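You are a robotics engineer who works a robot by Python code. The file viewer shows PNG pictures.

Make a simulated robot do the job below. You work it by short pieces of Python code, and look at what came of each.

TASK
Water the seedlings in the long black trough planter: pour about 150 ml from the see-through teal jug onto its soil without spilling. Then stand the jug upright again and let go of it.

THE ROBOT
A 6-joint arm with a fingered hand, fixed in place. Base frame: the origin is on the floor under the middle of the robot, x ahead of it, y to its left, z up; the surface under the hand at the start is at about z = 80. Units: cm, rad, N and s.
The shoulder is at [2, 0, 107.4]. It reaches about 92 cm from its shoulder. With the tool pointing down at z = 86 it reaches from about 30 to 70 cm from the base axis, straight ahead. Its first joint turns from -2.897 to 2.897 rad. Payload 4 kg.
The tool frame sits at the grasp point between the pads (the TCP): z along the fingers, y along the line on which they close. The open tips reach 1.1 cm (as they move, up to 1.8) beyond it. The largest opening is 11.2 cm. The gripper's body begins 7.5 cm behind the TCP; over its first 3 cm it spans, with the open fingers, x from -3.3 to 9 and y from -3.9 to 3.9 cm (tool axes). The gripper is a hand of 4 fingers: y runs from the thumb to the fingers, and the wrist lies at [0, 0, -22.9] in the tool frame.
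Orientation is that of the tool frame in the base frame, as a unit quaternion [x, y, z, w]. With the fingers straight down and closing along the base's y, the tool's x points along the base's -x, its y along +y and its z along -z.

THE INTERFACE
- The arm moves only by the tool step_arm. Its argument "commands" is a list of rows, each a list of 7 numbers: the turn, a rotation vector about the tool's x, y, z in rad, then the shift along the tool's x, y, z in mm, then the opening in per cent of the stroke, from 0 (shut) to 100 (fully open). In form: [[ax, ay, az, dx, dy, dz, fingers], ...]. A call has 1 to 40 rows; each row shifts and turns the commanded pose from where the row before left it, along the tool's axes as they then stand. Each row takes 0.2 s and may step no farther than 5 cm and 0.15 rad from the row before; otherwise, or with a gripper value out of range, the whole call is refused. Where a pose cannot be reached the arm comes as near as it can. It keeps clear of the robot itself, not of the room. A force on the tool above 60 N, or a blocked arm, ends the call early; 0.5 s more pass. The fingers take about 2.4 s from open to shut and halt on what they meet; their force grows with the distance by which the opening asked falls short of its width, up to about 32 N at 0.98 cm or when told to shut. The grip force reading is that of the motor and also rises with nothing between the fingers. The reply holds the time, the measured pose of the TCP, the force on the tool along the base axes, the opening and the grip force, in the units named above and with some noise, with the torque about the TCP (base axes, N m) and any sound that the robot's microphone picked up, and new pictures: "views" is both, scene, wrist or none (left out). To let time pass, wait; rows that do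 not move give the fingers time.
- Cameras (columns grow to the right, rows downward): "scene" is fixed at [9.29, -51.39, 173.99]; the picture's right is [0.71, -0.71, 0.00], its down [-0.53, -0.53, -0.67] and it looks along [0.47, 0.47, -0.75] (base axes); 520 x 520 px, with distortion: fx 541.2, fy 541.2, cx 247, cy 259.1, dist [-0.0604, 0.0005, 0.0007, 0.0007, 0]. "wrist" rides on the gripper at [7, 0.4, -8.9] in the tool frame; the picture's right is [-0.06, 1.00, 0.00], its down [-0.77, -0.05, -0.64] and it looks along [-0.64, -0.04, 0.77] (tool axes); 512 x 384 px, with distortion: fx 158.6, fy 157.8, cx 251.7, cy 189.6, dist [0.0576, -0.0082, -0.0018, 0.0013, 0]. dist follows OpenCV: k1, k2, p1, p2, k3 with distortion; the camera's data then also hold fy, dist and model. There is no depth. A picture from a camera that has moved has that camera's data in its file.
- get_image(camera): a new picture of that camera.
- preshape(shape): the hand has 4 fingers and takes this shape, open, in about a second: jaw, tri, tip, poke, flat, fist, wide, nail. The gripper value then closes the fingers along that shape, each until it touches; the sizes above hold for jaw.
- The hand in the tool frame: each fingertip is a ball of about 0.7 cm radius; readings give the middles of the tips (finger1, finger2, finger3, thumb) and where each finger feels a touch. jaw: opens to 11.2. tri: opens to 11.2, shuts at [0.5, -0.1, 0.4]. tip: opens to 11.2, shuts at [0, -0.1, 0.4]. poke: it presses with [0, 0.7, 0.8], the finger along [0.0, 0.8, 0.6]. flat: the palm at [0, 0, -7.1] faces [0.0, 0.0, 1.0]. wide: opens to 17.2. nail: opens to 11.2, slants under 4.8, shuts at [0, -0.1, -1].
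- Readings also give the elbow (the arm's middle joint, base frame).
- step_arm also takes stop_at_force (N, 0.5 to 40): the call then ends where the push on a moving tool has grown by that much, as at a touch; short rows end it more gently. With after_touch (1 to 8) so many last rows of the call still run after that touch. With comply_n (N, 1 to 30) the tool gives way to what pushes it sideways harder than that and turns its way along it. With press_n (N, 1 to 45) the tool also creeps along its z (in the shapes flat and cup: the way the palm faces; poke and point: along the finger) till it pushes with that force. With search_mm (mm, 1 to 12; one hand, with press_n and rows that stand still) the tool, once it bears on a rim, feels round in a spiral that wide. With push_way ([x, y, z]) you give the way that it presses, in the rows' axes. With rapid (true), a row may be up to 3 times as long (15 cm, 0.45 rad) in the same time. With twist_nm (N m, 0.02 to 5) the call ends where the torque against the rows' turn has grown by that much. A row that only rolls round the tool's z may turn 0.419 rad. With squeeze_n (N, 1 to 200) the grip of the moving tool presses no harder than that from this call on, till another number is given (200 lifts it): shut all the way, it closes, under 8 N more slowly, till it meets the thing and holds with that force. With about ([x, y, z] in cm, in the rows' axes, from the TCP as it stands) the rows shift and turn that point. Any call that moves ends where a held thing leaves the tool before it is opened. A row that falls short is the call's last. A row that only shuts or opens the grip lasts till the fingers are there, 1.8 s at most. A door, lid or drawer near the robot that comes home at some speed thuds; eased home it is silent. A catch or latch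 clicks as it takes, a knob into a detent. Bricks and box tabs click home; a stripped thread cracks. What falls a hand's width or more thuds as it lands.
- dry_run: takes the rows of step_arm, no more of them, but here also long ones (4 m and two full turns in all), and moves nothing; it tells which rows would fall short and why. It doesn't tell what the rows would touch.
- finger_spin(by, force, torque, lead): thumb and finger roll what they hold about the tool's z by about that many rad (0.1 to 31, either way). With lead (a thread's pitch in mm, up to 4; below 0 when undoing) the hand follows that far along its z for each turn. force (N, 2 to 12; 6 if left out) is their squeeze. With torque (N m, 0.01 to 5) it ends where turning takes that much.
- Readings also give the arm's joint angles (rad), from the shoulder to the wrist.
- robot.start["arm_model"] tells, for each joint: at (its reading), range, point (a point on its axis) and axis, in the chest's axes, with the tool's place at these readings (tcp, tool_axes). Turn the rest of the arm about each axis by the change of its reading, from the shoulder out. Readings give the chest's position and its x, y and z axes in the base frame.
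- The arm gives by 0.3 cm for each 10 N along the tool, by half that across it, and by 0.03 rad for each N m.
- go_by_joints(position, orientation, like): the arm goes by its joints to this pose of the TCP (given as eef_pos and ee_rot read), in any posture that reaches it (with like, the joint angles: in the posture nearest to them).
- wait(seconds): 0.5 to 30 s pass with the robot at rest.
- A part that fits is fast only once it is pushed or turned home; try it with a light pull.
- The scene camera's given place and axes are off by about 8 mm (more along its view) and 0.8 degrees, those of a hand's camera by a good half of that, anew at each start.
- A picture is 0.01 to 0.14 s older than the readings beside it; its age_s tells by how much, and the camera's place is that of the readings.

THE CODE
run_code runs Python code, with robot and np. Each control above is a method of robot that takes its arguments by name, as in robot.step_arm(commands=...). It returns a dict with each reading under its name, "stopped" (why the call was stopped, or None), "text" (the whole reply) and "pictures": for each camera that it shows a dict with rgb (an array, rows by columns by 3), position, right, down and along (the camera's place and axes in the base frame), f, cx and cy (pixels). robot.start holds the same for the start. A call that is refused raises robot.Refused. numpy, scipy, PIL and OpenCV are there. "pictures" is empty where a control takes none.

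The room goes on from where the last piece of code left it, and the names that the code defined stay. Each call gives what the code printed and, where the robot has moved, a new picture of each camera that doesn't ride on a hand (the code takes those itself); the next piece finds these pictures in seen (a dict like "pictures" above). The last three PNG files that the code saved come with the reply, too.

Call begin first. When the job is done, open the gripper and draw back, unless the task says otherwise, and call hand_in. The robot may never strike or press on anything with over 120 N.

Request:
begin()

```text
The code runs in /workdir/runs/start0.
clock: 0.0
eef_pos: [44.11, 17.02, 116.92]
ee_rot: [0.0, 1.0, 0.0, 0.0]
ft_force: [-0.5, 0.6, -0.1]
moment: [0.0, 0.02, -0.02]
width: 11.19
gripper_force: 0.0
shape: jaw
fingertips: [[1.85, 6.12, 0.42], [-0.01, 6.22, 0.56], [-1.87, 6.21, 0.49], [0.0, -6.37, 0.2]]
joint angles: [-0.382, 0.305, 0.0, 1.506, 0.0, 1.33, -1.189]
elbow: [16.3, 5.77, 143.47]
chest position: [0.09, -0.04, 107.47]
chest axes: [[1.0, 0.0, 0.0], [0.0, 1.0, 0.0], [0.0, 0.0, 1.0]]
at 0 s; pictures: scene
```

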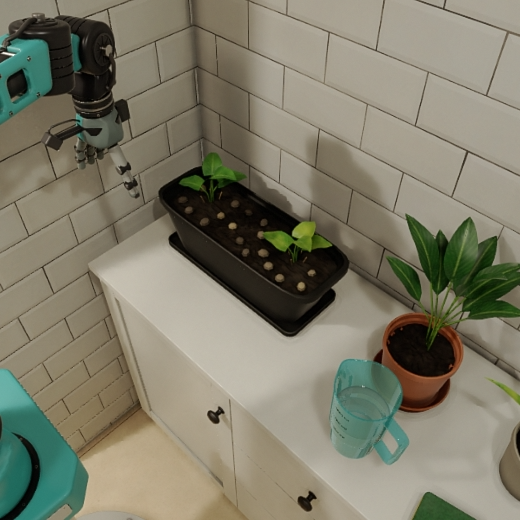

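```python
import json
from PIL import Image
print({k:v for k,v in robot.start.items() if k!='pictures'})
for c in ['scene','wrist']:
    r=robot.get_image(camera=c)
    p=r['pictures'][c]
    print({k:v for k,v in p.items() if k!='rgb'})
    im=Image.fromarray(p['rgb']); im=im.resize((im.width*2,im.height*2),Image.LANCZOS); im.save(c+'.png')
```

```text
{'stopped': None, 'text': 'clock: 0.0\neef_pos: [44.11, 17.02, 116.92]\nee_rot: [0.0, 1.0, 0.0, 0.0]\nft_force: [-0.5, 0.6, -0.1]\nmoment: [0.0, 0.02, -0.02]\nwidth: 11.19\ngripper_force: 0.0\nshape: jaw\nfingertips: [[1.85, 6.12, 0.42], [-0.01, 6.22, 0.56], [-1.87, 6.21, 0.49], [0.0, -6.37, 0.2]]\njoint angles: [-0.382, 0.305, 0.0, 1.506, 0.0, 1.33, -1.189]\nelbow: [16.3, 5.77, 143.47]\nchest position: [0.09, -0.04, 107.47]\nchest axes: [[1.0, 0.0, 0.0], [0.0, 1.0, 0.0], [0.0, 0.0, 1.0]]', 'clock': 0.0, 'eef_pos': [44.11, 17.02, 116.92], 'ee_rot': [0.0, 1.0, 0.0, 0.0], 'ft_force': [-0.5, 0.6, -0.1], 'moment': [0.0, 0.02, -0.02], 'width': 11.19, 'gripper_force': 0.0, 'shape': 'jaw', 'fingertips': [[1.85, 6.12, 0.42], [-0.01, 6.22, 0.56], [-1.87, 6.21, 0.49], [0.0, -6.37, 0.2]], 'joint angles': [-0.382, 0.305, 0.0, 1.506, 0.0, 1.33, -1.189], 'elbow': [16.3, 5.77, 143.47], 'chest position': [0.09, -0.04, 107.47], 'chest axes': [[1.0, 0.0, 0.0], [0.0, 1.0, 0.0], [0.0, 0.0, 1.0]], 'arm_model': {'at': [-0.38205, 0.30526, 0.0, 1.50587, -0.00017, 1.33064, -1.18857], 'range': [[-2.86234, 2.86234], [-1.46608, 2.05949], [0.0, 0.0], [0.03491, 2.56563], [-1.46608, 1.46608], [-2.00713, 2.00713], [-3.00197, 3.00197]], 'point': [[2.0, 0.0, -16.47], [2.0, 0.0, 0.0], [5.25, 1.31, 11.12], [16.13, 5.68, 35.93], [37.13, 14.12, 34.22], [44.13, 16.93, 32.38], [44.13, 16.93, 25.38]], 'axis': [[0.0, 0.0, -1.0], [-0.3728, 0.9279, 0.0], [0.0, 0.0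, 0.0], [-0.3728, 0.9279, 0.0], [-0.2208, -0.0887, -0.9713], [-0.373, 0.9278, 0.0001], [-0.0001, 0.0, -1.0]], 'slides': [False, False, False, False, False, False, False], 'tcp': [44.13, 16.93, 9.5], 'tool_axes': [[-1.0, 0.0, 0.0001], [0.0, 1.0, 0.0], [-0.0001, 0.0, -1.0]]}}
{'position': array([  9.29, -51.39, 173.99]), 'right': array([ 0.7066, -0.7076,  0.    ]), 'down': array([-0.5279, -0.5272, -0.6659]), 'along': array([ 0.4712,  0.4705, -0.746 ]), 'f': 541.2, 'cx': 247.0, 'cy': 259.1, 'fy': 541.2, 'dist': array([-0.0604,  0.0005,  0.0007,  0.0007,  0.    ]), 'model': 'radial', 'age_s': 0.089}
{'position': array([ 37.2 ,  17.45, 125.9 ]), 'right': array([6.31e-02, 9.98e-01, 3.00e-04]), 'down': array([ 0.7662, -0.0486,  0.6407]), 'along': array([ 0.6395, -0.0402, -0.7678]), 'f': 158.6, 'cx': 251.7, 'cy': 189.6, 'fy': 157.8, 'dist': array([ 0.0576, -0.0082, -0.0018,  0.0013,  0.    ]), 'model': 'radial', 'age_s': 0.046}
at 0 s; pictures: scene.png, wrist.png
```

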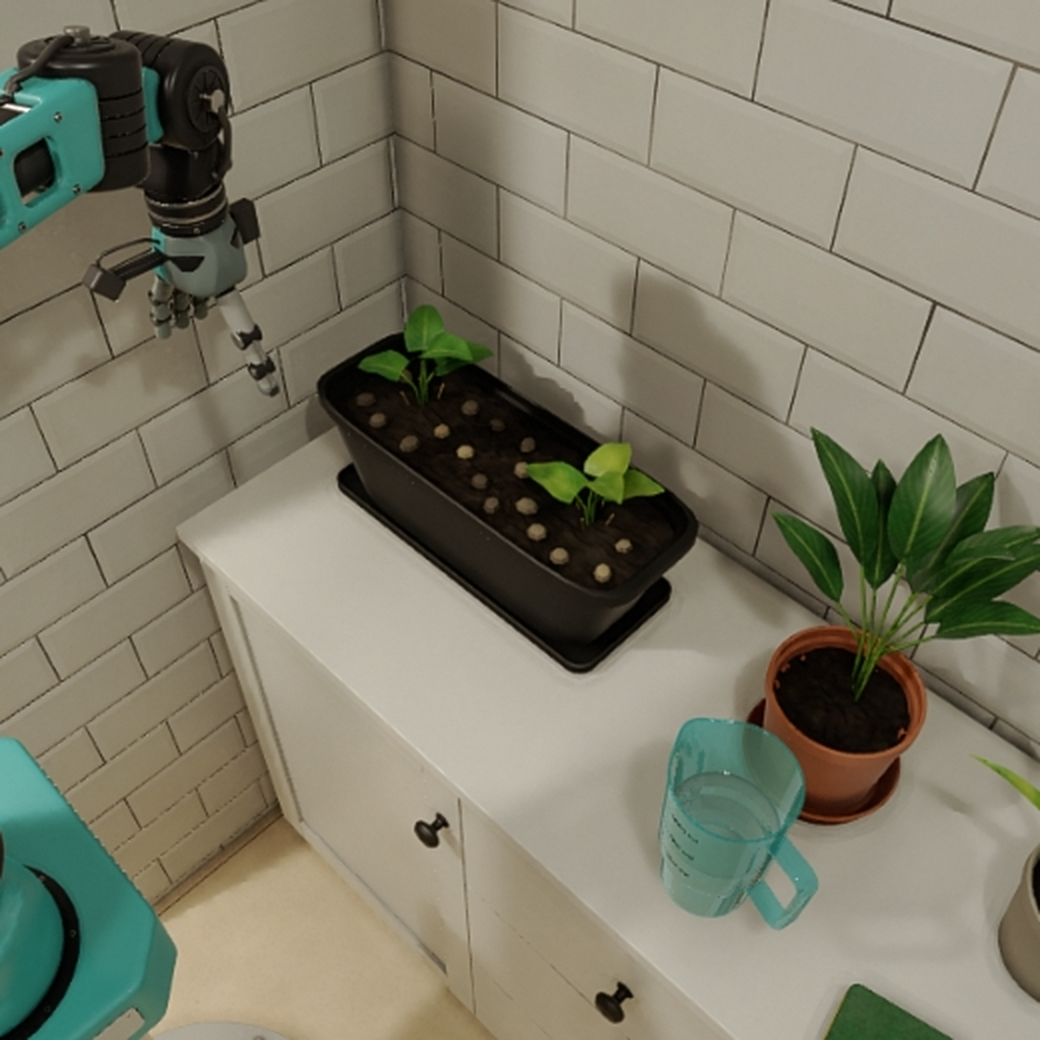

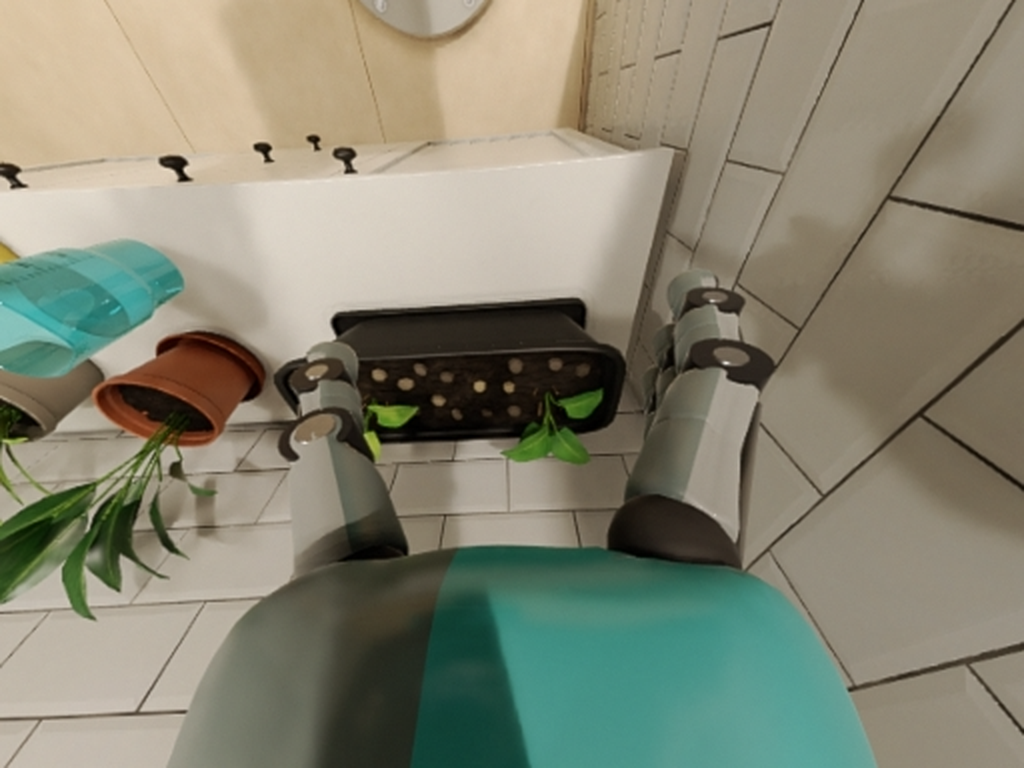

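```python
import cv2
from scipy.spatial.transform import Rotation as Rot
np.set_printoptions(precision=3,suppress=True,linewidth=160)
def KD(p):
    return np.array([[p['f'],0,p['cx']],[0,p['fy'],p['cy']],[0,0,1.]]),np.array(p['dist'],float)
def camR(p): return np.array([p['right'],p['down'],p['along']]).T
def ray(p,uv):
    K,D=KD(p)
    x=cv2.undistortPointsIter(np.array([[uv]],float),K,D,None,None,(3,100,1e-9))[0,0]
    d=camR(p)@np.array([x[0],x[1],1]); return np.array(p['position'],float),d/np.linalg.norm(d)
def atz(p,uv,z):
    o,d=ray(p,uv); return o+d*(z-o[2])/d[2]
def proj(p,X):
    K,D=KD(p); X=np.atleast_2d(np.array(X,float))
    Xc=(X-p['position'])@camR(p)
    return cv2.projectPoints(Xc,np.zeros(3),np.zeros(3),K,D)[0][:,0]
def tri(*obs):
    A=np.zeros((3,3));b=np.zeros(3);rs=[]
    for p,uv in obs:
        o,d=ray(p,uv);M=np.eye(3)-np.outer(d,d);A+=M;b+=M@o;rs.append((o,M))
    X=np.linalg.solve(A,b); return X,[round(float(np.linalg.norm(M@(X-o))),2) for o,M in rs]
def pic(c): return robot.get_image(camera=c)['pictures'][c]
def crop(p,box,s,name,grid=True):
    from PIL import ImageDraw
    im=Image.fromarray(p['rgb']).crop(box); im=im.resize((im.width*s,im.height*s),Image.BICUBIC)
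    if grid:
        d=ImageDraw.Draw(im)
        for x in range((box[0]//20+1)*20,box[2],20):
            d.line([((x-box[0]+.5)*s,0),((x-box[0]+.5)*s,8)],fill='red'); d.text(((x-box[0]+.5)*s+2,8),str(x),fill='red')
        for y in range((box[1]//20+1)*20,box[3],20):
            d.line([(0,(y-box[1]+.5)*s),(8,(y-box[1]+.5)*s)],fill='red'); d.text((10,(y-box[1]+.5)*s-4),str(y),fill='red')
    im.save(name)
S0=pic('scene');W0=pic('wrist')
crop(S0,(310,340,430,480),8,'a.png')
crop(W0,(0,60,340,260),4,'b.png')
for n,uv in dict(corner=(89,264),edge=(365,519),trayFL=(169,241),trayFR=(291,335),trayBR=(335,296),jugbase=(354,440),potbase=(413,385)).items(): print(n,atz(S0,uv,80))
print(tri((S0,(89,264)),(W0,(336,74))))
print(tri((S0,(215,415)),(W0,(172,77))))
print(tri((S0,(232.5,226)),(W0,(240,193))))
```

```text
corner [41.652 32.788 80.   ]
edge [ 41.768 -46.428  80.   ]
trayFL [59.537 25.279 80.   ]
trayFR [ 60.186 -13.448  80.   ]
trayBR [ 74.632 -13.473  80.   ]
jugbase [ 51.336 -36.687  80.   ]
potbase [ 68.248 -38.044  80.   ]
(array([43.416, 38.778, 73.599]), [0.51, 0.51])
(array([41.863, -8.503, 62.319]), [0.31, 0.31])
(array([68.325, 11.803, 89.031]), [0.55, 0.55])
at 0 s; pictures: a.png, b.png
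```

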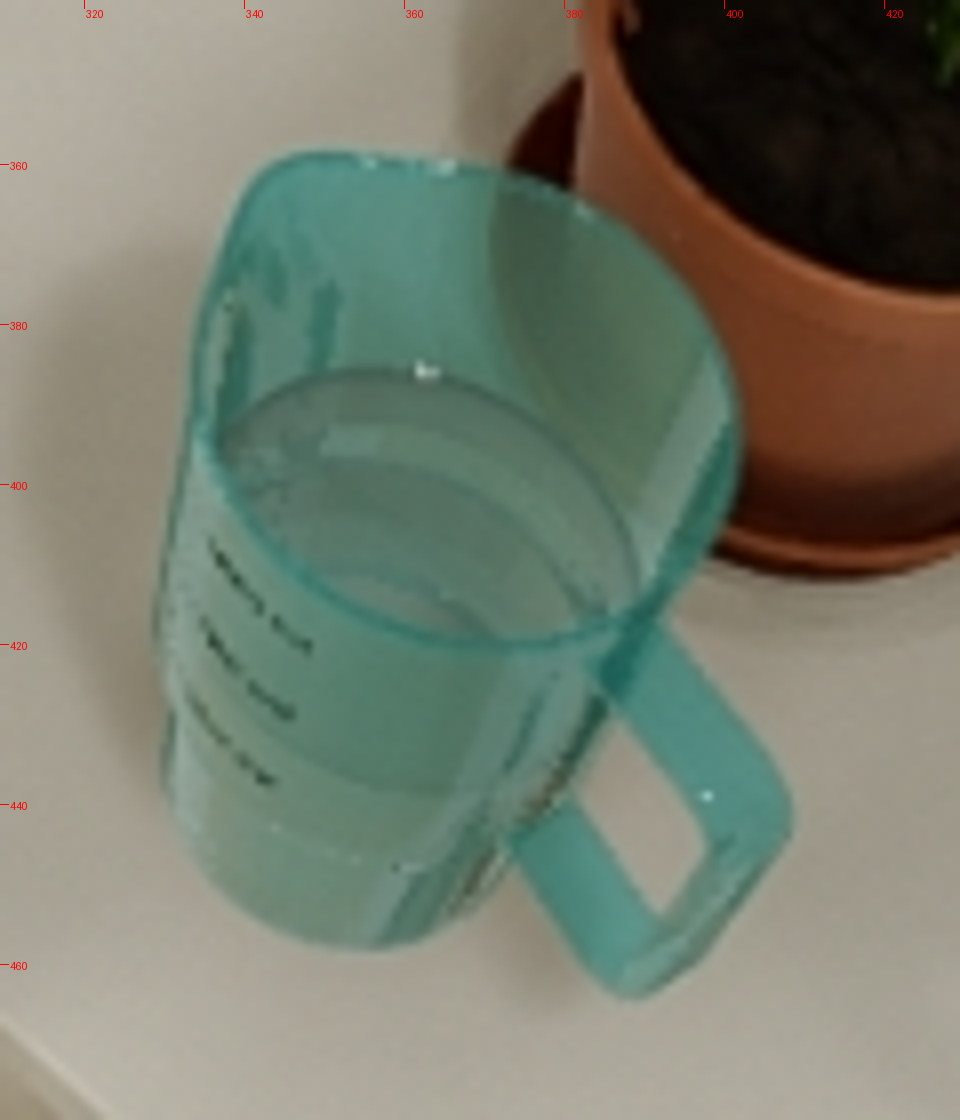

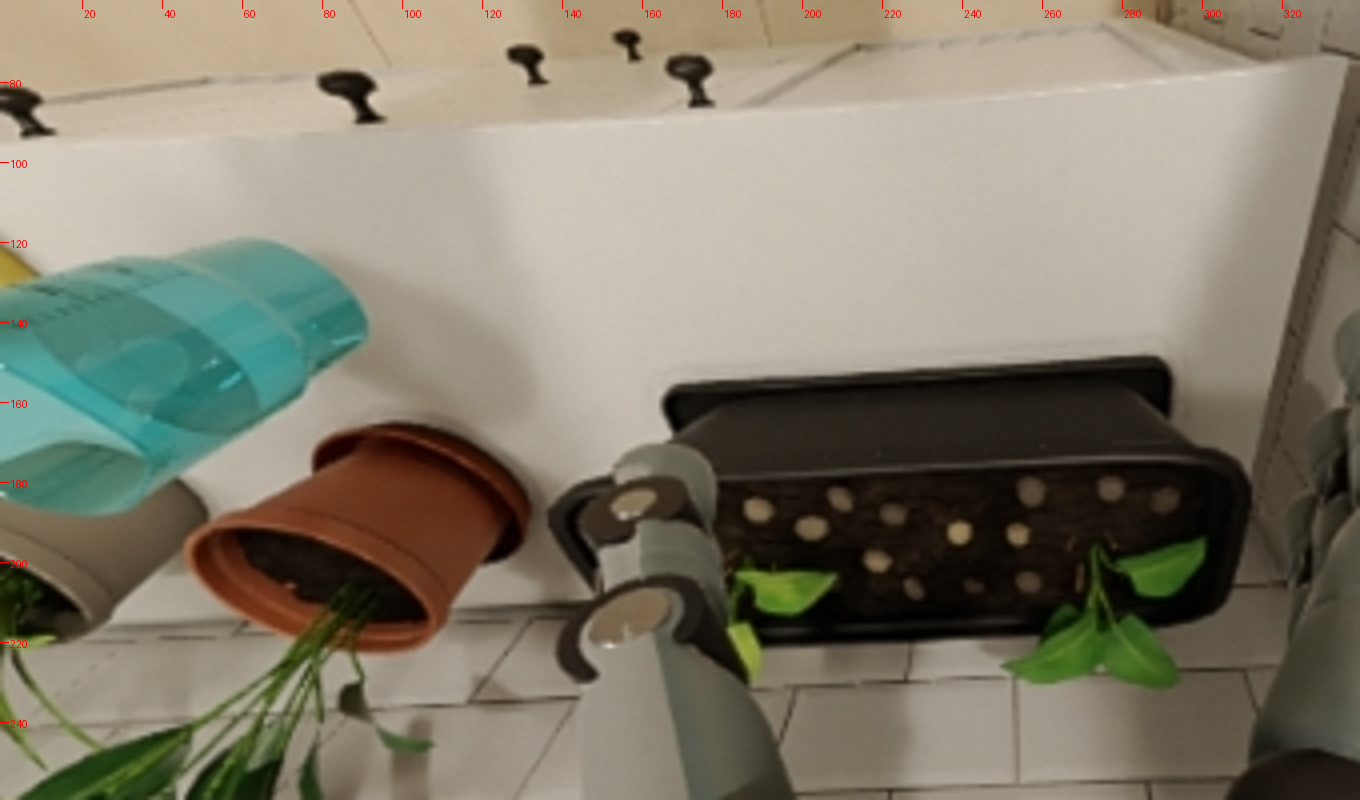

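```python
last=robot.start
def pose():
    return np.array(last['eef_pos'],float),Rot.from_quat(last['ee_rot'])
def rows_to(P,R,g,p0=None,r0=None,step=2.0,astep=0.08,n=None,ease=False):
    if p0 is None: p0,r0=pose()
    P=np.array(P,float)
    rv=(r0.inv()*R).as_rotvec()
    if n is None: n=max(1,int(np.ceil(max(np.linalg.norm(P-p0)/step,np.linalg.norm(rv)/astep)*(1.57 if ease else 1))))
    s=np.linspace(0,1,n+1)
    if ease: s=(1-np.cos(np.pi*s))/2
    rows=[]
    for i in range(n):
        ri=r0*Rot.from_rotvec(rv*s[i]); ds=s[i+1]-s[i]
        rows.append([float(v) for v in list(rv*ds)+list(ri.inv().apply((P-p0)*ds)*10)+[g]])
    return rows
def show(r):
    print({k:r[k] for k in r if k not in('pictures','text','chest position','chest axes','arm_model')})
def run(rows,verbose=True,**kw):
    global last
    for i in range(0,len(rows),40):
        last=robot.step_arm(commands=rows[i:i+40],**kw)
        if last['stopped']: print('STOP',last['stopped']); break
    if verbose: show(last)
    return last
def move(P,R,g,step=2.5,astep=0.1,ease=False,**kw):
    return run(rows_to(P,R,g,step=step,astep=astep,ease=ease),**kw)
def full(p,name,s=2): crop(p,(0,0,p['rgb'].shape[1],p['rgb'].shape[0]),s,name)
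Rd=Rot.from_quat([0,1,0,0])
move([44,-5,117],Rd,100); W1=pic('wrist'); S1=pic('scene')
move([42,-22,117],Rd,100); W2=pic('wrist'); S2=pic('scene')
full(W1,'a.png',3);full(W2,'b.png',3)
```

```text
{'stopped': None, 'clock': 2.3, 'eef_pos': [43.92, -5.2, 116.91], 'ee_rot': [0.0, 1.0, 0.001, 0.0], 'ft_force': [0.4, -1.3, 0.3], 'moment': [-0.01, -0.01, -0.01], 'width': 11.19, 'gripper_force': 0.1, 'shape': 'jaw', 'fingertips': [[1.85, 6.12, 0.42], [-0.01, 6.22, 0.56], [-1.87, 6.21, 0.49], [0.0, -6.37, 0.2]], 'joint angles': [0.124, 0.223, 0.0, 1.623, -0.005, 1.295, -1.689], 'elbow': [14.56, -1.33, 144.37], "joints allow a turn about the tool's z of": [4.712, -1.222]}
{'stopped': None, 'clock': 4.1, 'eef_pos': [42.11, -21.91, 117.02], 'ee_rot': [0.0, 1.0, 0.001, 0.0], 'ft_force': [0.5, 0.3, 0.0], 'moment': [0.03, 0.01, 0.02], 'width': 11.19, 'gripper_force': 0.0, 'shape': 'jaw', 'fingertips': [[1.85, 6.12, 0.42], [-0.01, 6.22, 0.56], [-1.87, 6.21, 0.49], [0.0, -6.37, 0.2]], 'joint angles': [0.503, 0.312, 0.0, 1.492, -0.007, 1.337, -2.066], 'elbow': [15.64, -7.44, 143.37], "joints allow a turn about the tool's z of": [5.061, -0.873]}
at 4 s; pictures: scene, a.png, b.png
```

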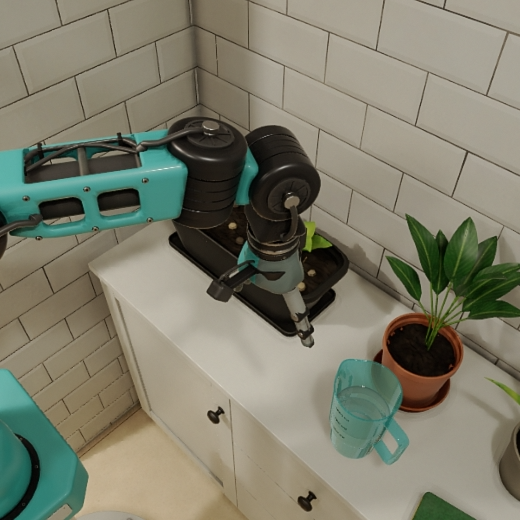

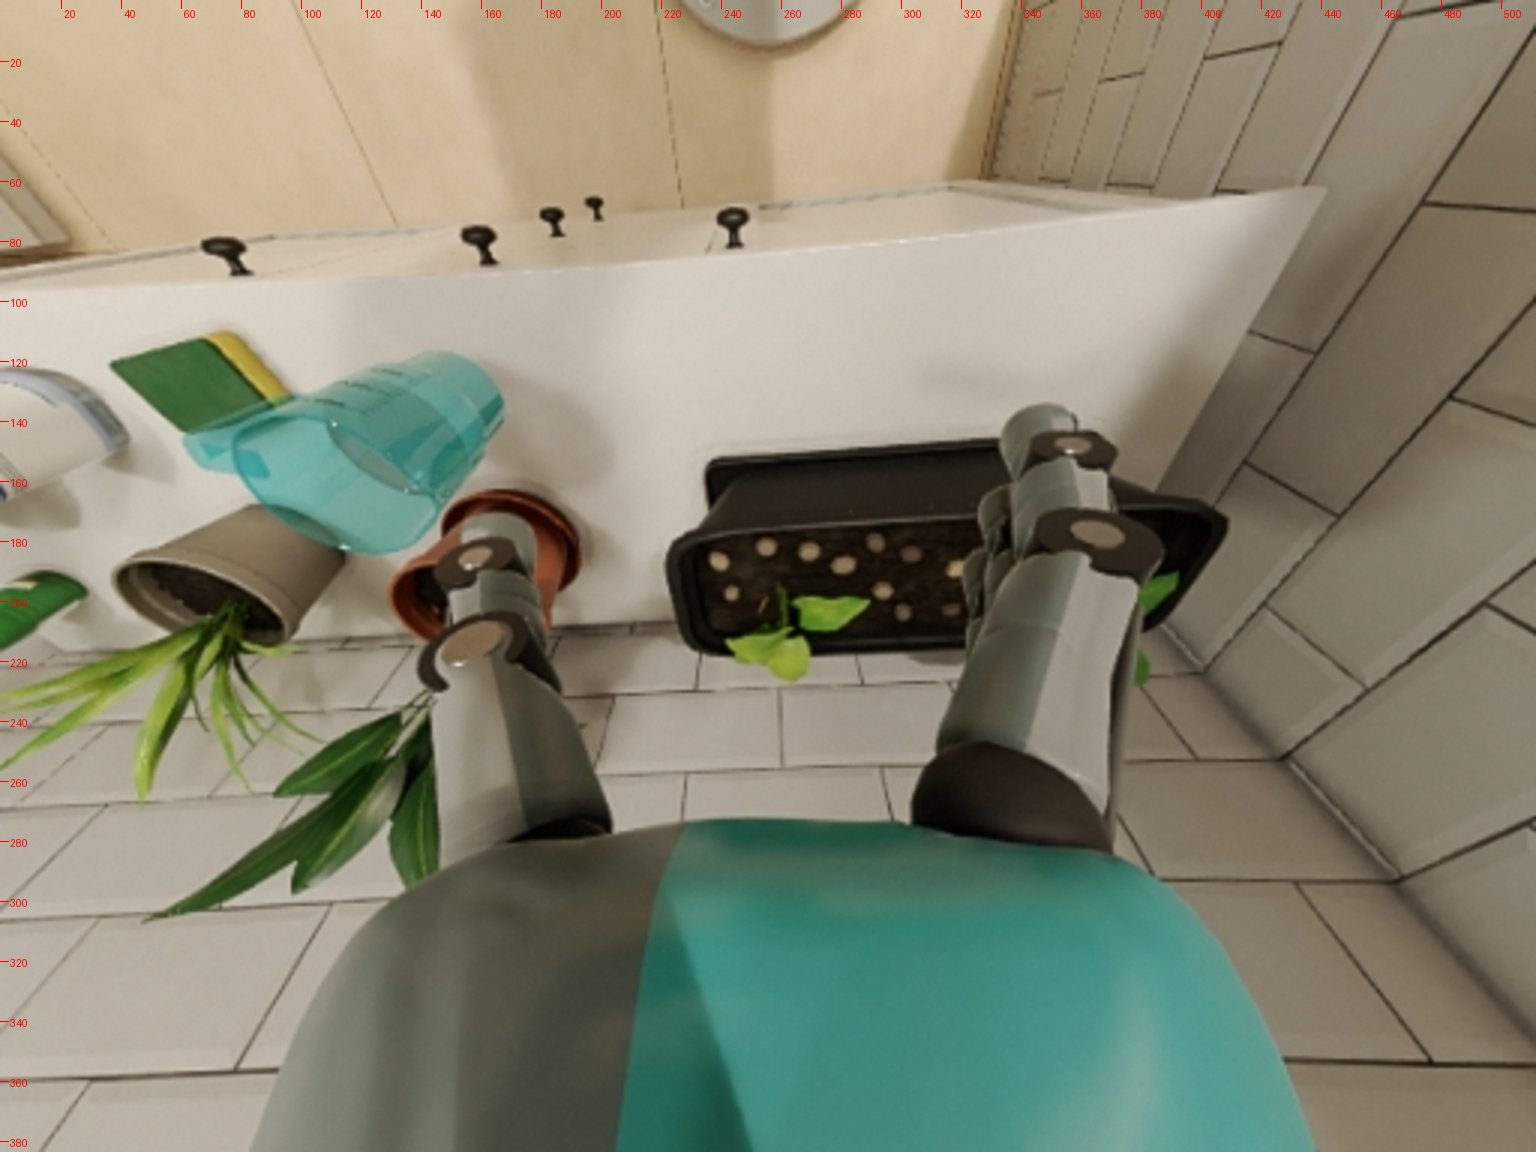

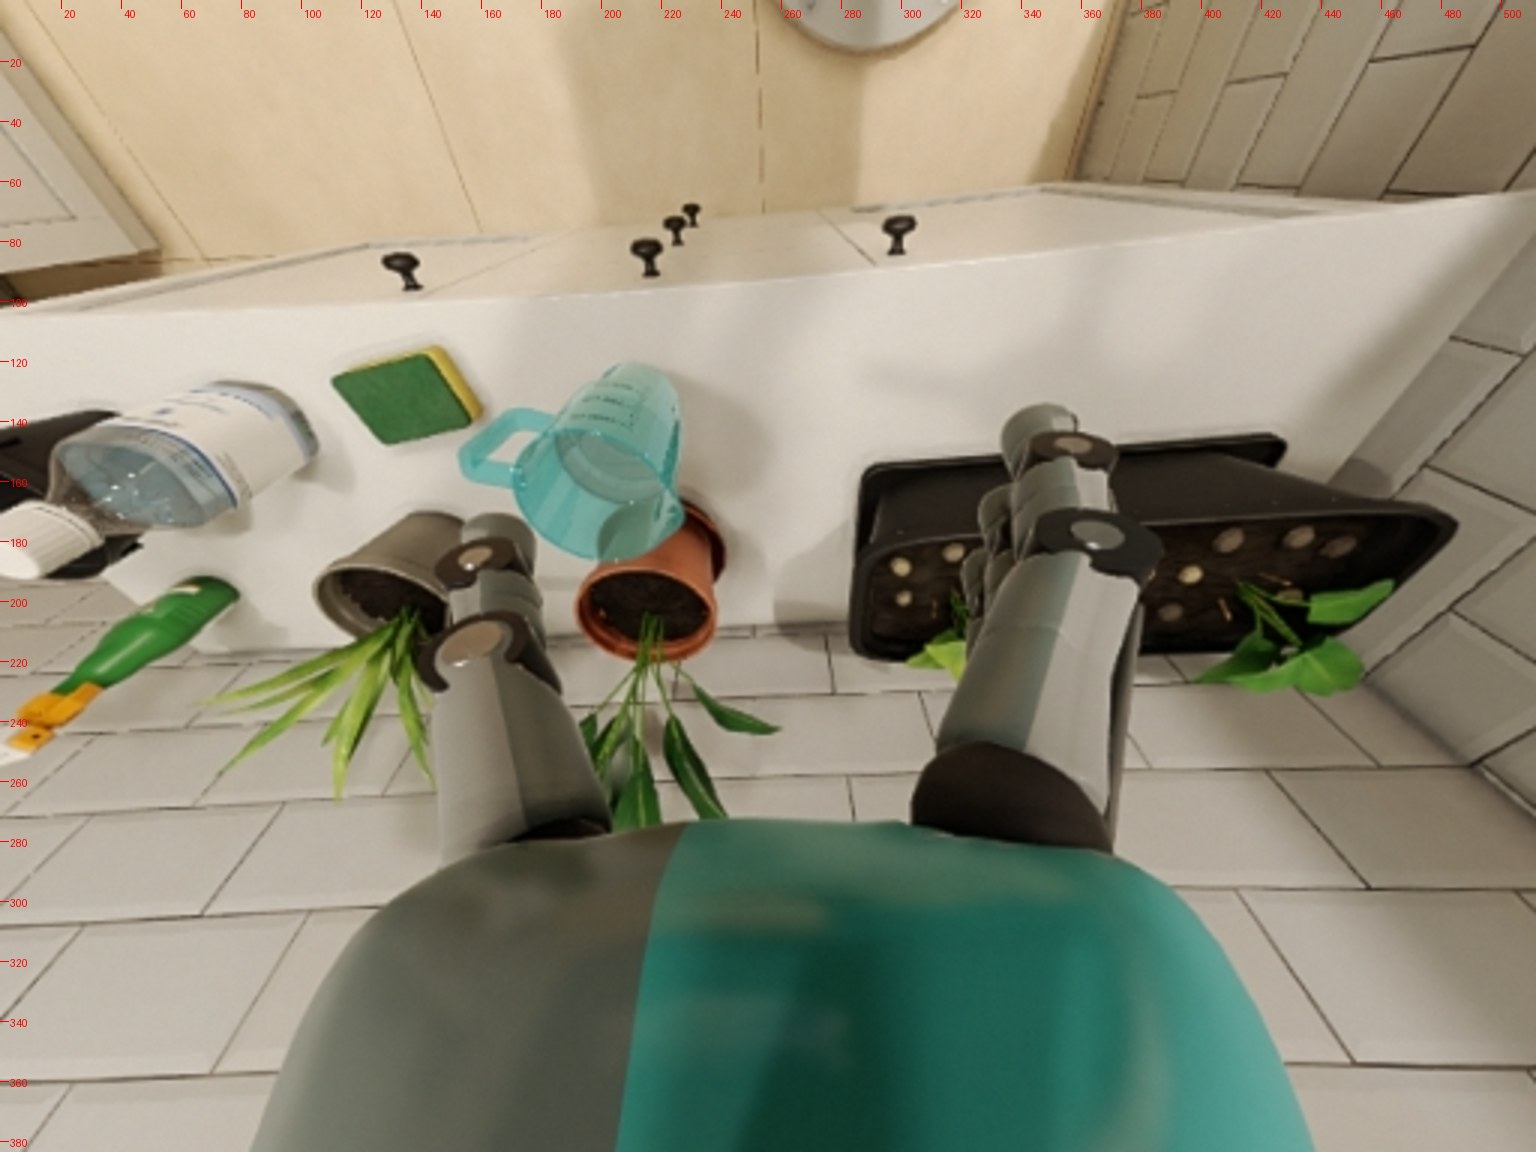

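```python
print('corner',tri((W0,(336.5,74)),(W1,(441.5,62))), tri((S0,(88.5,264)),(W0,(336.5,74)),(W1,(441.5,62))))
print('knob',tri((W0,(172,76)),(W1,(244,72)),(W2,(299.5,74))), tri((S0,(213,417)),(W0,(172,76)),(W1,(244,72)),(W2,(299.5,74))))
print('pebble',tri((W0,(239.3,192.3)),(W1,(318.5,189))),tri((S0,(232.5,226)),(W0,(239.3,192.3)),(W1,(318.5,189))))
print('pebble2',tri((W1,(239.3,186.5)),(W2,(300,188))),tri((S0,(301,286.5)),(W1,(239.3,186.5)),(W2,(300,188))))
move([41,-36,114],Rd,100); W3=pic('wrist'); S3=pic('scene')
crop(W3,(170,90,350,230),6,'a.png');crop(W2,(130,100,250,200),8,'b.png');crop(W1,(50,100,180,200),8,'c.png')
```

```text
corner (array([42.418, 37.022, 78.711]), [0.01, 0.01]) (array([42.835, 37.955, 76.086]), [1.22, 0.2, 1.06])
knob (array([41.112, -7.224, 64.991]), [0.04, 0.22, 0.26]) (array([41.321, -7.7  , 62.84 ]), [1.04, 0.36, 0.38, 1.03])
pebble (array([66.617, 12.053, 91.652]), [0.08, 0.08]) (array([67.809, 11.965, 89.809]), [0.91, 0.27, 0.92])
pebble2 (array([64.077, -9.803, 91.737]), [0.19, 0.19]) (array([65.657, -9.987, 89.444]), [0.88, 0.41, 0.89])
{'stopped': None, 'clock': 5.8, 'eef_pos': [41.11, -36.0, 114.26], 'ee_rot': [0.0, 1.0, 0.001, 0.0], 'ft_force': [-0.5, -0.1, -0.3], 'moment': [-0.04, 0.01, -0.04], 'width': 11.19, 'gripper_force': 0.0, 'shape': 'jaw', 'fingertips': [[1.85, 6.12, 0.42], [-0.01, 6.22, 0.56], [-1.87, 6.21, 0.49], [0.0, -6.37, 0.2]], 'joint angles': [0.747, 0.529, 0.0, 1.23, -0.005, 1.384, -2.313], 'elbow': [18.53, -15.44, 138.77], "joints allow a turn about the tool's z of": [5.236, -0.698]}
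at 6 s; pictures: scene, a.png, b.png, c.png
```

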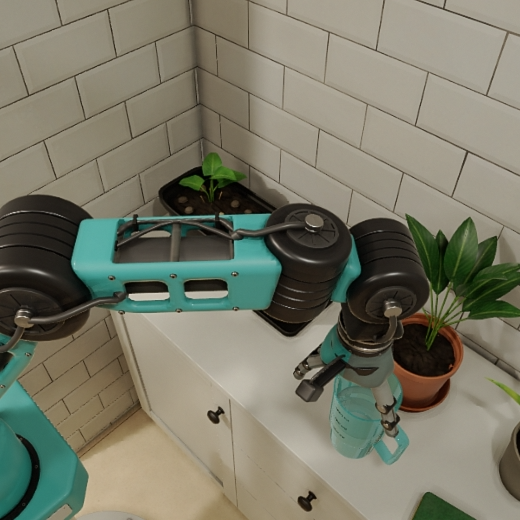

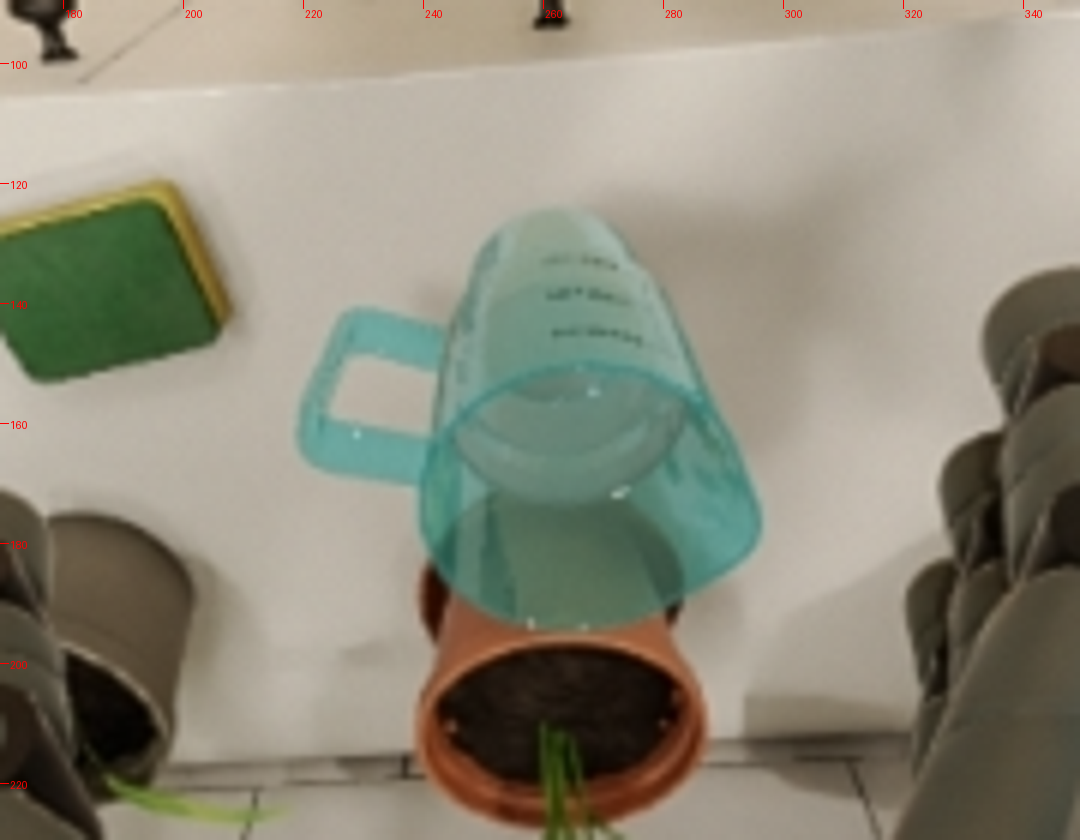

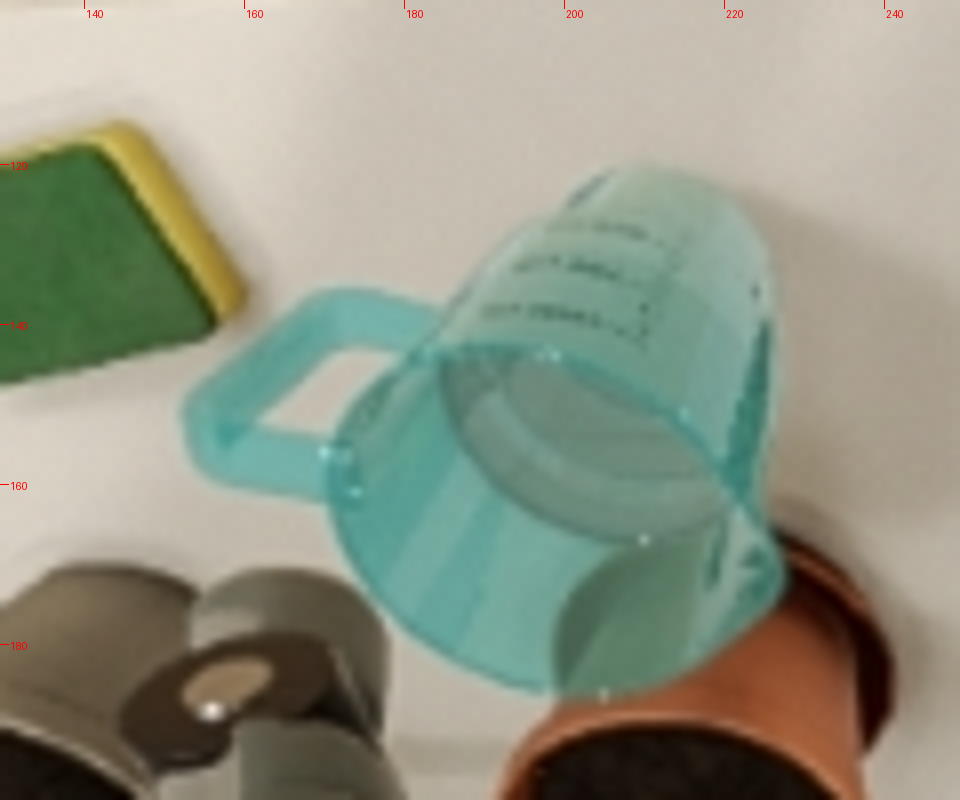

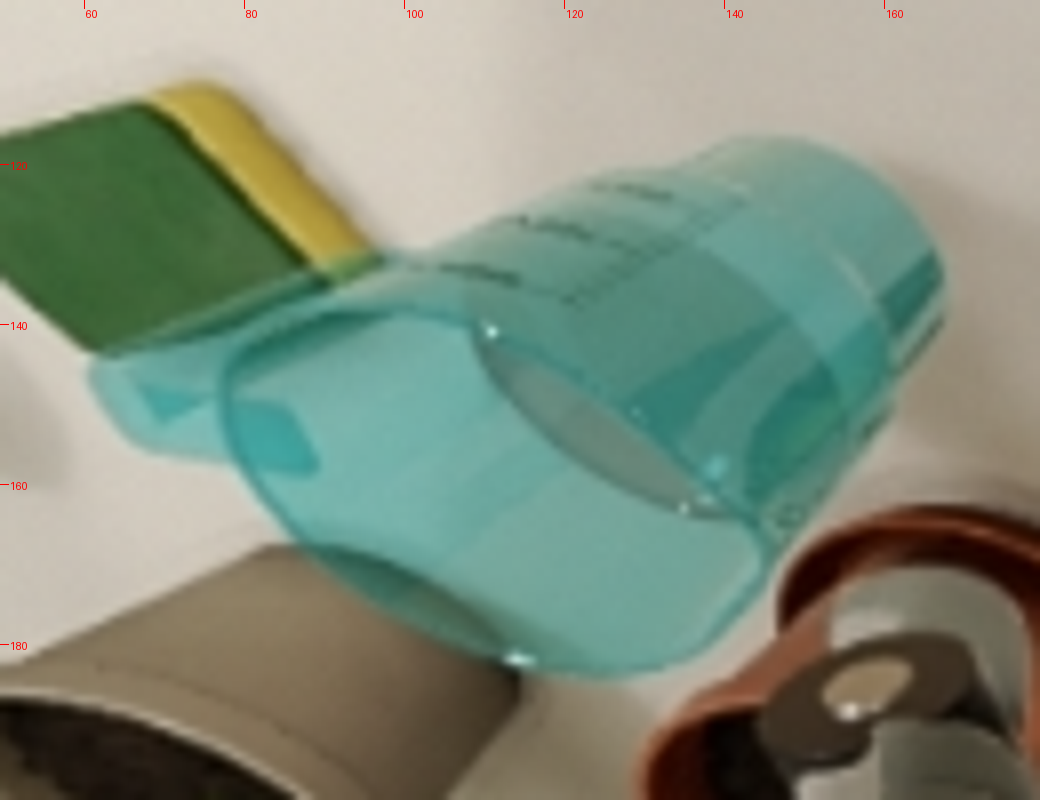

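```python
crop(S0,(150,140,360,345),5,'a.png');crop(W0,(130,135,330,245),6,'b.png');crop(W1,(210,135,420,240),6,'c.png')
```

```text
at 6 s; pictures: a.png, b.png, c.png
```

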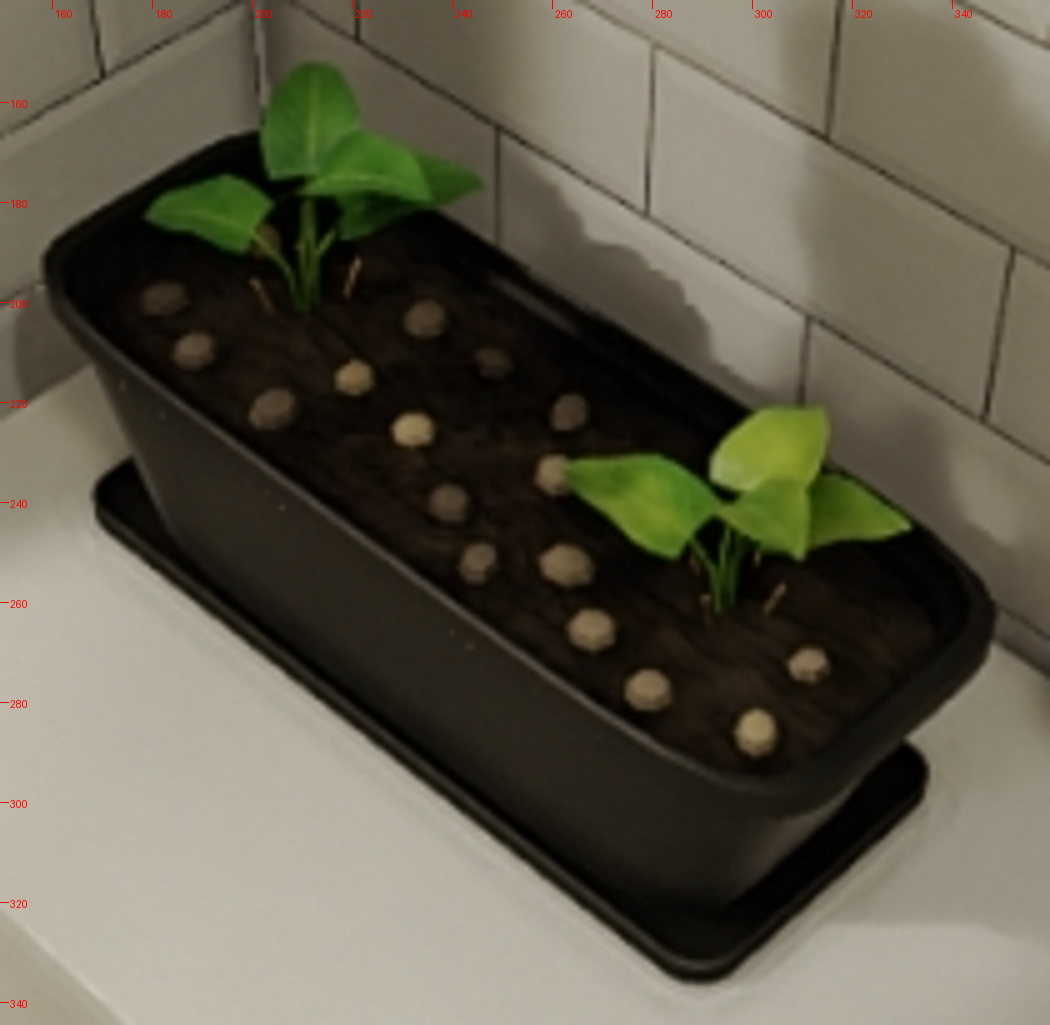

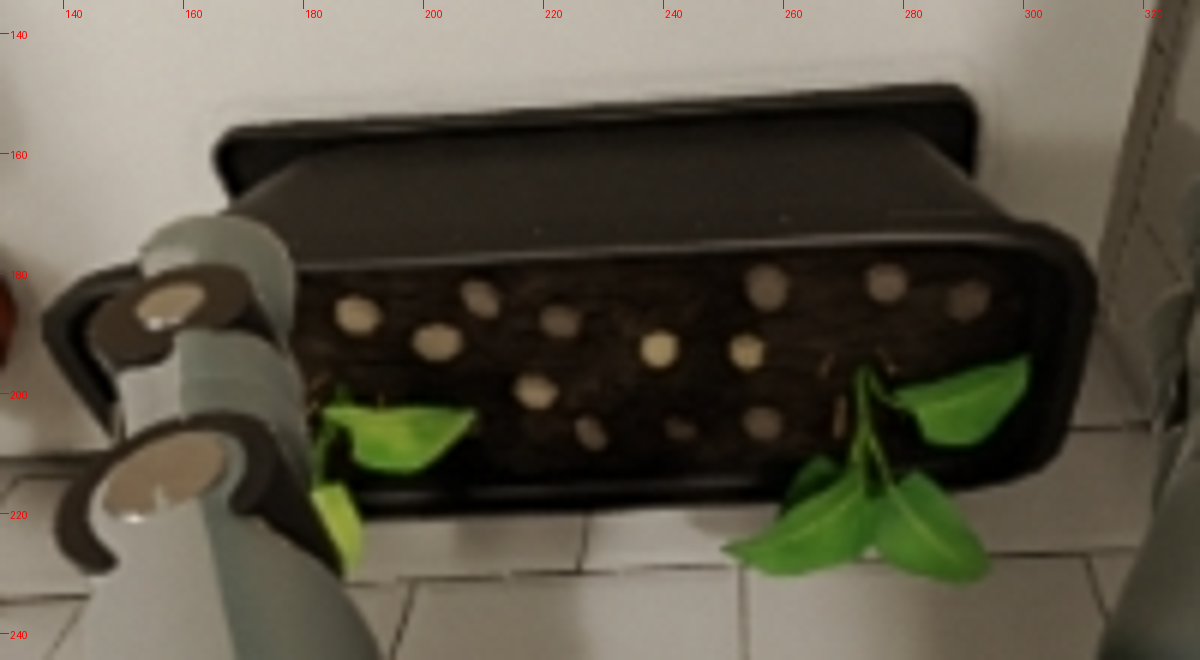

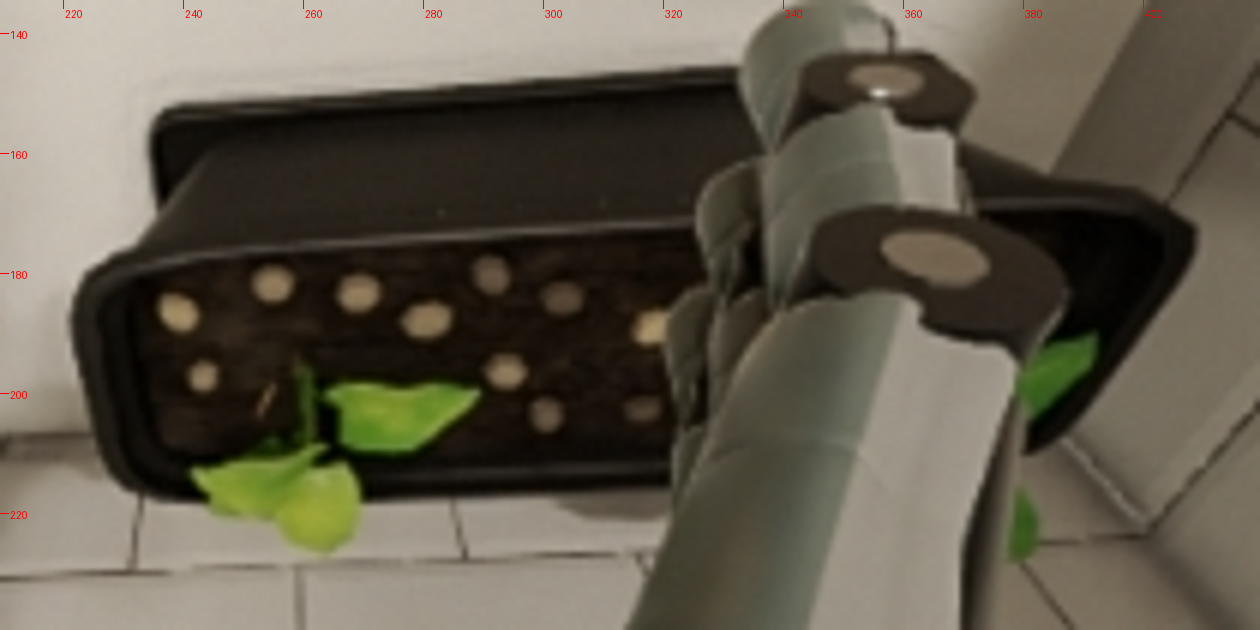

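```python
def cv(box,s): return lambda x,y:(box[0]+x/s-.5,box[1]+y/s-.5)
a=cv((150,140),5);b=cv((130,135),6);c=cv((210,135),6);w=cv((0,0),3)
pts={
'p1':[(S0,a(165,297)),(W0,b(968,299)),(W2,w(1338,546))],
'p2':[(S0,a(195,350)),(W0,b(887,283)),(W2,w(1298,537))],
'p3':[(S0,a(273,410)),(W0,b(767,287)),(W2,w(1229,540))],
'p4':[(S0,a(354,378)),(W0,b(747,352)),(W2,w(1190,574))],
'p5':[(S0,a(413,429)),(W0,b(659,349))],
'p6':[(S0,a(426,319)),(W0,b(763,423)),(W2,w(1170,611))],
'p7':[(S0,a(448,503)),(W0,b(560,321)),(W1,c(563,298))],
'p8':[(S0,a(478,562)),(W0,b(481,299)),(W1,c(491,274))],
'p9':[(S0,a(567,565)),(W0,b(437,342)),(W1,c(427,320))],
'p10':[(S0,a(592,630)),(W0,b(358,315)),(W1,c(359,293))],
'p11':[(S0,a(648,690)),(W1,c(273,284)),(W2,w(954,552))],
'p12':[(S0,a(756,732)),(W1,c(179,313)),(W2,w(901,567))],
'p13':[(S0,a(808,664)),(W1,c(203,376)),(W2,w(904,598))],
'p14':[(S0,a(570,412)),(W0,b(591,432)),(W1,c(547,414))],
'leafA':[(S0,a(562,467)),(W0,b(478,412)),(W1,c(482,391))],
'leafB':[(S0,a(144,214)),(W0,b(1030,355)),(W1,c(1098,335)),(W2,w(1394,579))],
'leafC':[(S0,a(912,526)),(W1,c(190,469)),(W2,w(905,663))],
'corner':[(S0,(88.5,263.5)),(W0,(336.3,73.6)),(W1,w(1327,187))],
'knob':[(S0,(213,417)),(W0,(171.8,76)),(W1,w(733,217)),(W2,w(900,223))],
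'knob2':[(S0,(304.5,503)),(W0,(86.5,80)),(W1,w(478,235)),(W2,w(647,248))],
}
for k,v in pts.items(): print(k,tri(*v),tri(*v[1:]) if len(v)>2 else '')
for S,P in [(S0,[44.11,17.02,116.92]),(S2,[42.11,-21.91,117.02]),(S3,[41.11,-36,114.26])]:
    print(proj(S,np.array(P)+Rd.apply(np.array(last['fingertips']))))
crop(S0,(40,110,160,210),8,'a.png');crop(S2,(200,260,330,360),8,'b.png');crop(S3,(280,340,420,450),8,'c.png')
```

```text
p1 (array([64.866, 26.232, 90.765]), [1.18, 0.46, 0.81]) (array([64.422, 26.414, 91.604]), [0.12, 0.12])
p2 (array([63.647, 22.53 , 90.703]), [1.13, 0.47, 0.79]) (array([63.261, 22.729, 91.559]), [0.15, 0.15])
p3 (array([63.533, 17.1  , 90.718]), [1.13, 0.42, 0.85]) (array([63.094, 17.346, 91.642]), [0.13, 0.13])
p4 (array([67.444, 15.993, 90.702]), [1.07, 0.42, 0.81]) (array([66.954, 16.237, 91.583]), [0.16, 0.16])
p5 (array([68.024, 11.681, 89.393]), [0.43, 0.43]) 
p6 (array([72.405, 16.555, 90.695]), [1.1, 0.44, 0.84]) (array([71.792, 16.791, 91.592]), [0.17, 0.17])
p7 (array([65.6  ,  7.452, 90.063]), [0.77, 0.31, 0.76]) (array([64.675,  7.663, 91.65 ]), [0.03, 0.03])
p8 (array([64.034,  4.006, 90.045]), [0.69, 0.33, 0.71]) (array([63.163,  4.312, 91.599]), [0.01, 0.01])
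p9 (array([66.608,  1.23 , 90.015]), [0.69, 0.32, 0.71]) (array([65.656,  1.626, 91.562]), [0.02, 0.02])
p10 (array([64.74 , -2.048, 89.977]), [0.66, 0.34, 0.7]) (array([63.832, -1.543, 91.559]), [0.04, 0.04])
p11 (array([64.045, -5.386, 89.743]), [0.9, 0.36, 0.86]) (array([62.677, -5.404, 91.847]), [0.17, 0.17])
p12 (array([65.635, -9.989, 89.615]), [0.84, 0.37, 0.81]) (array([64.238, -9.815, 91.686]), [0.14, 0.14])
p13 (array([69.66 , -9.224, 89.859]), [0.85, 0.36, 0.81]) (array([68.096, -9.071, 91.868]), [0.14, 0.14])
p14 (array([73.378,  7.704, 90.046]), [0.81, 0.29, 0.81]) (array([72.102,  7.93 , 91.691]), [0.05, 0.05])
leafA (array([68.445,  3.419, 93.163]), [0.79, 0.31, 0.74]) (array([67.497,  3.764, 94.569]), [0.03, 0.03])
leafB (array([65.77 , 28.38 , 94.175]), [1.34, 0.36, 0.52, 0.53]) (array([65.612, 28.612, 94.618]), [0.11, 0.15, 0.05])
leafC (array([74.077, -9.843, 94.1  ]), [0.84, 1.12, 1.2]) (array([70.473, -9.81 , 96.865]), [0.72, 0.72])
corner (array([42.753, 37.702, 76.485]), [1.21, 0.24, 1.02]) (array([42.34 , 36.853, 78.956]), [0.03, 0.03])
knob (array([41.288, -7.733, 62.929]), [1.04, 0.35, 0.36, 1.04]) (array([41.078, -7.256, 65.071]), [0.07, 0.21, 0.27])
knob2 (array([ 41.509, -34.506,  62.975]), [0.62, 0.39, 0.13, 0.86]) (array([ 41.28 , -33.319,  65.057]), [0.05, 0.21, 0.18])
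[[ 78.163 153.516]
 [ 86.983 149.273]
 [ 95.738 144.415]
 [129.343 180.127]]
[[222.871 281.71 ]
 [232.147 274.628]
 [241.715 267.175]
 [300.588 326.183]]
[[293.556 359.853]
 [302.456 351.143]
 [311.878 342.299]
 [382.234 413.247]]
at 6 s; pictures: a.png, b.png, c.png
```

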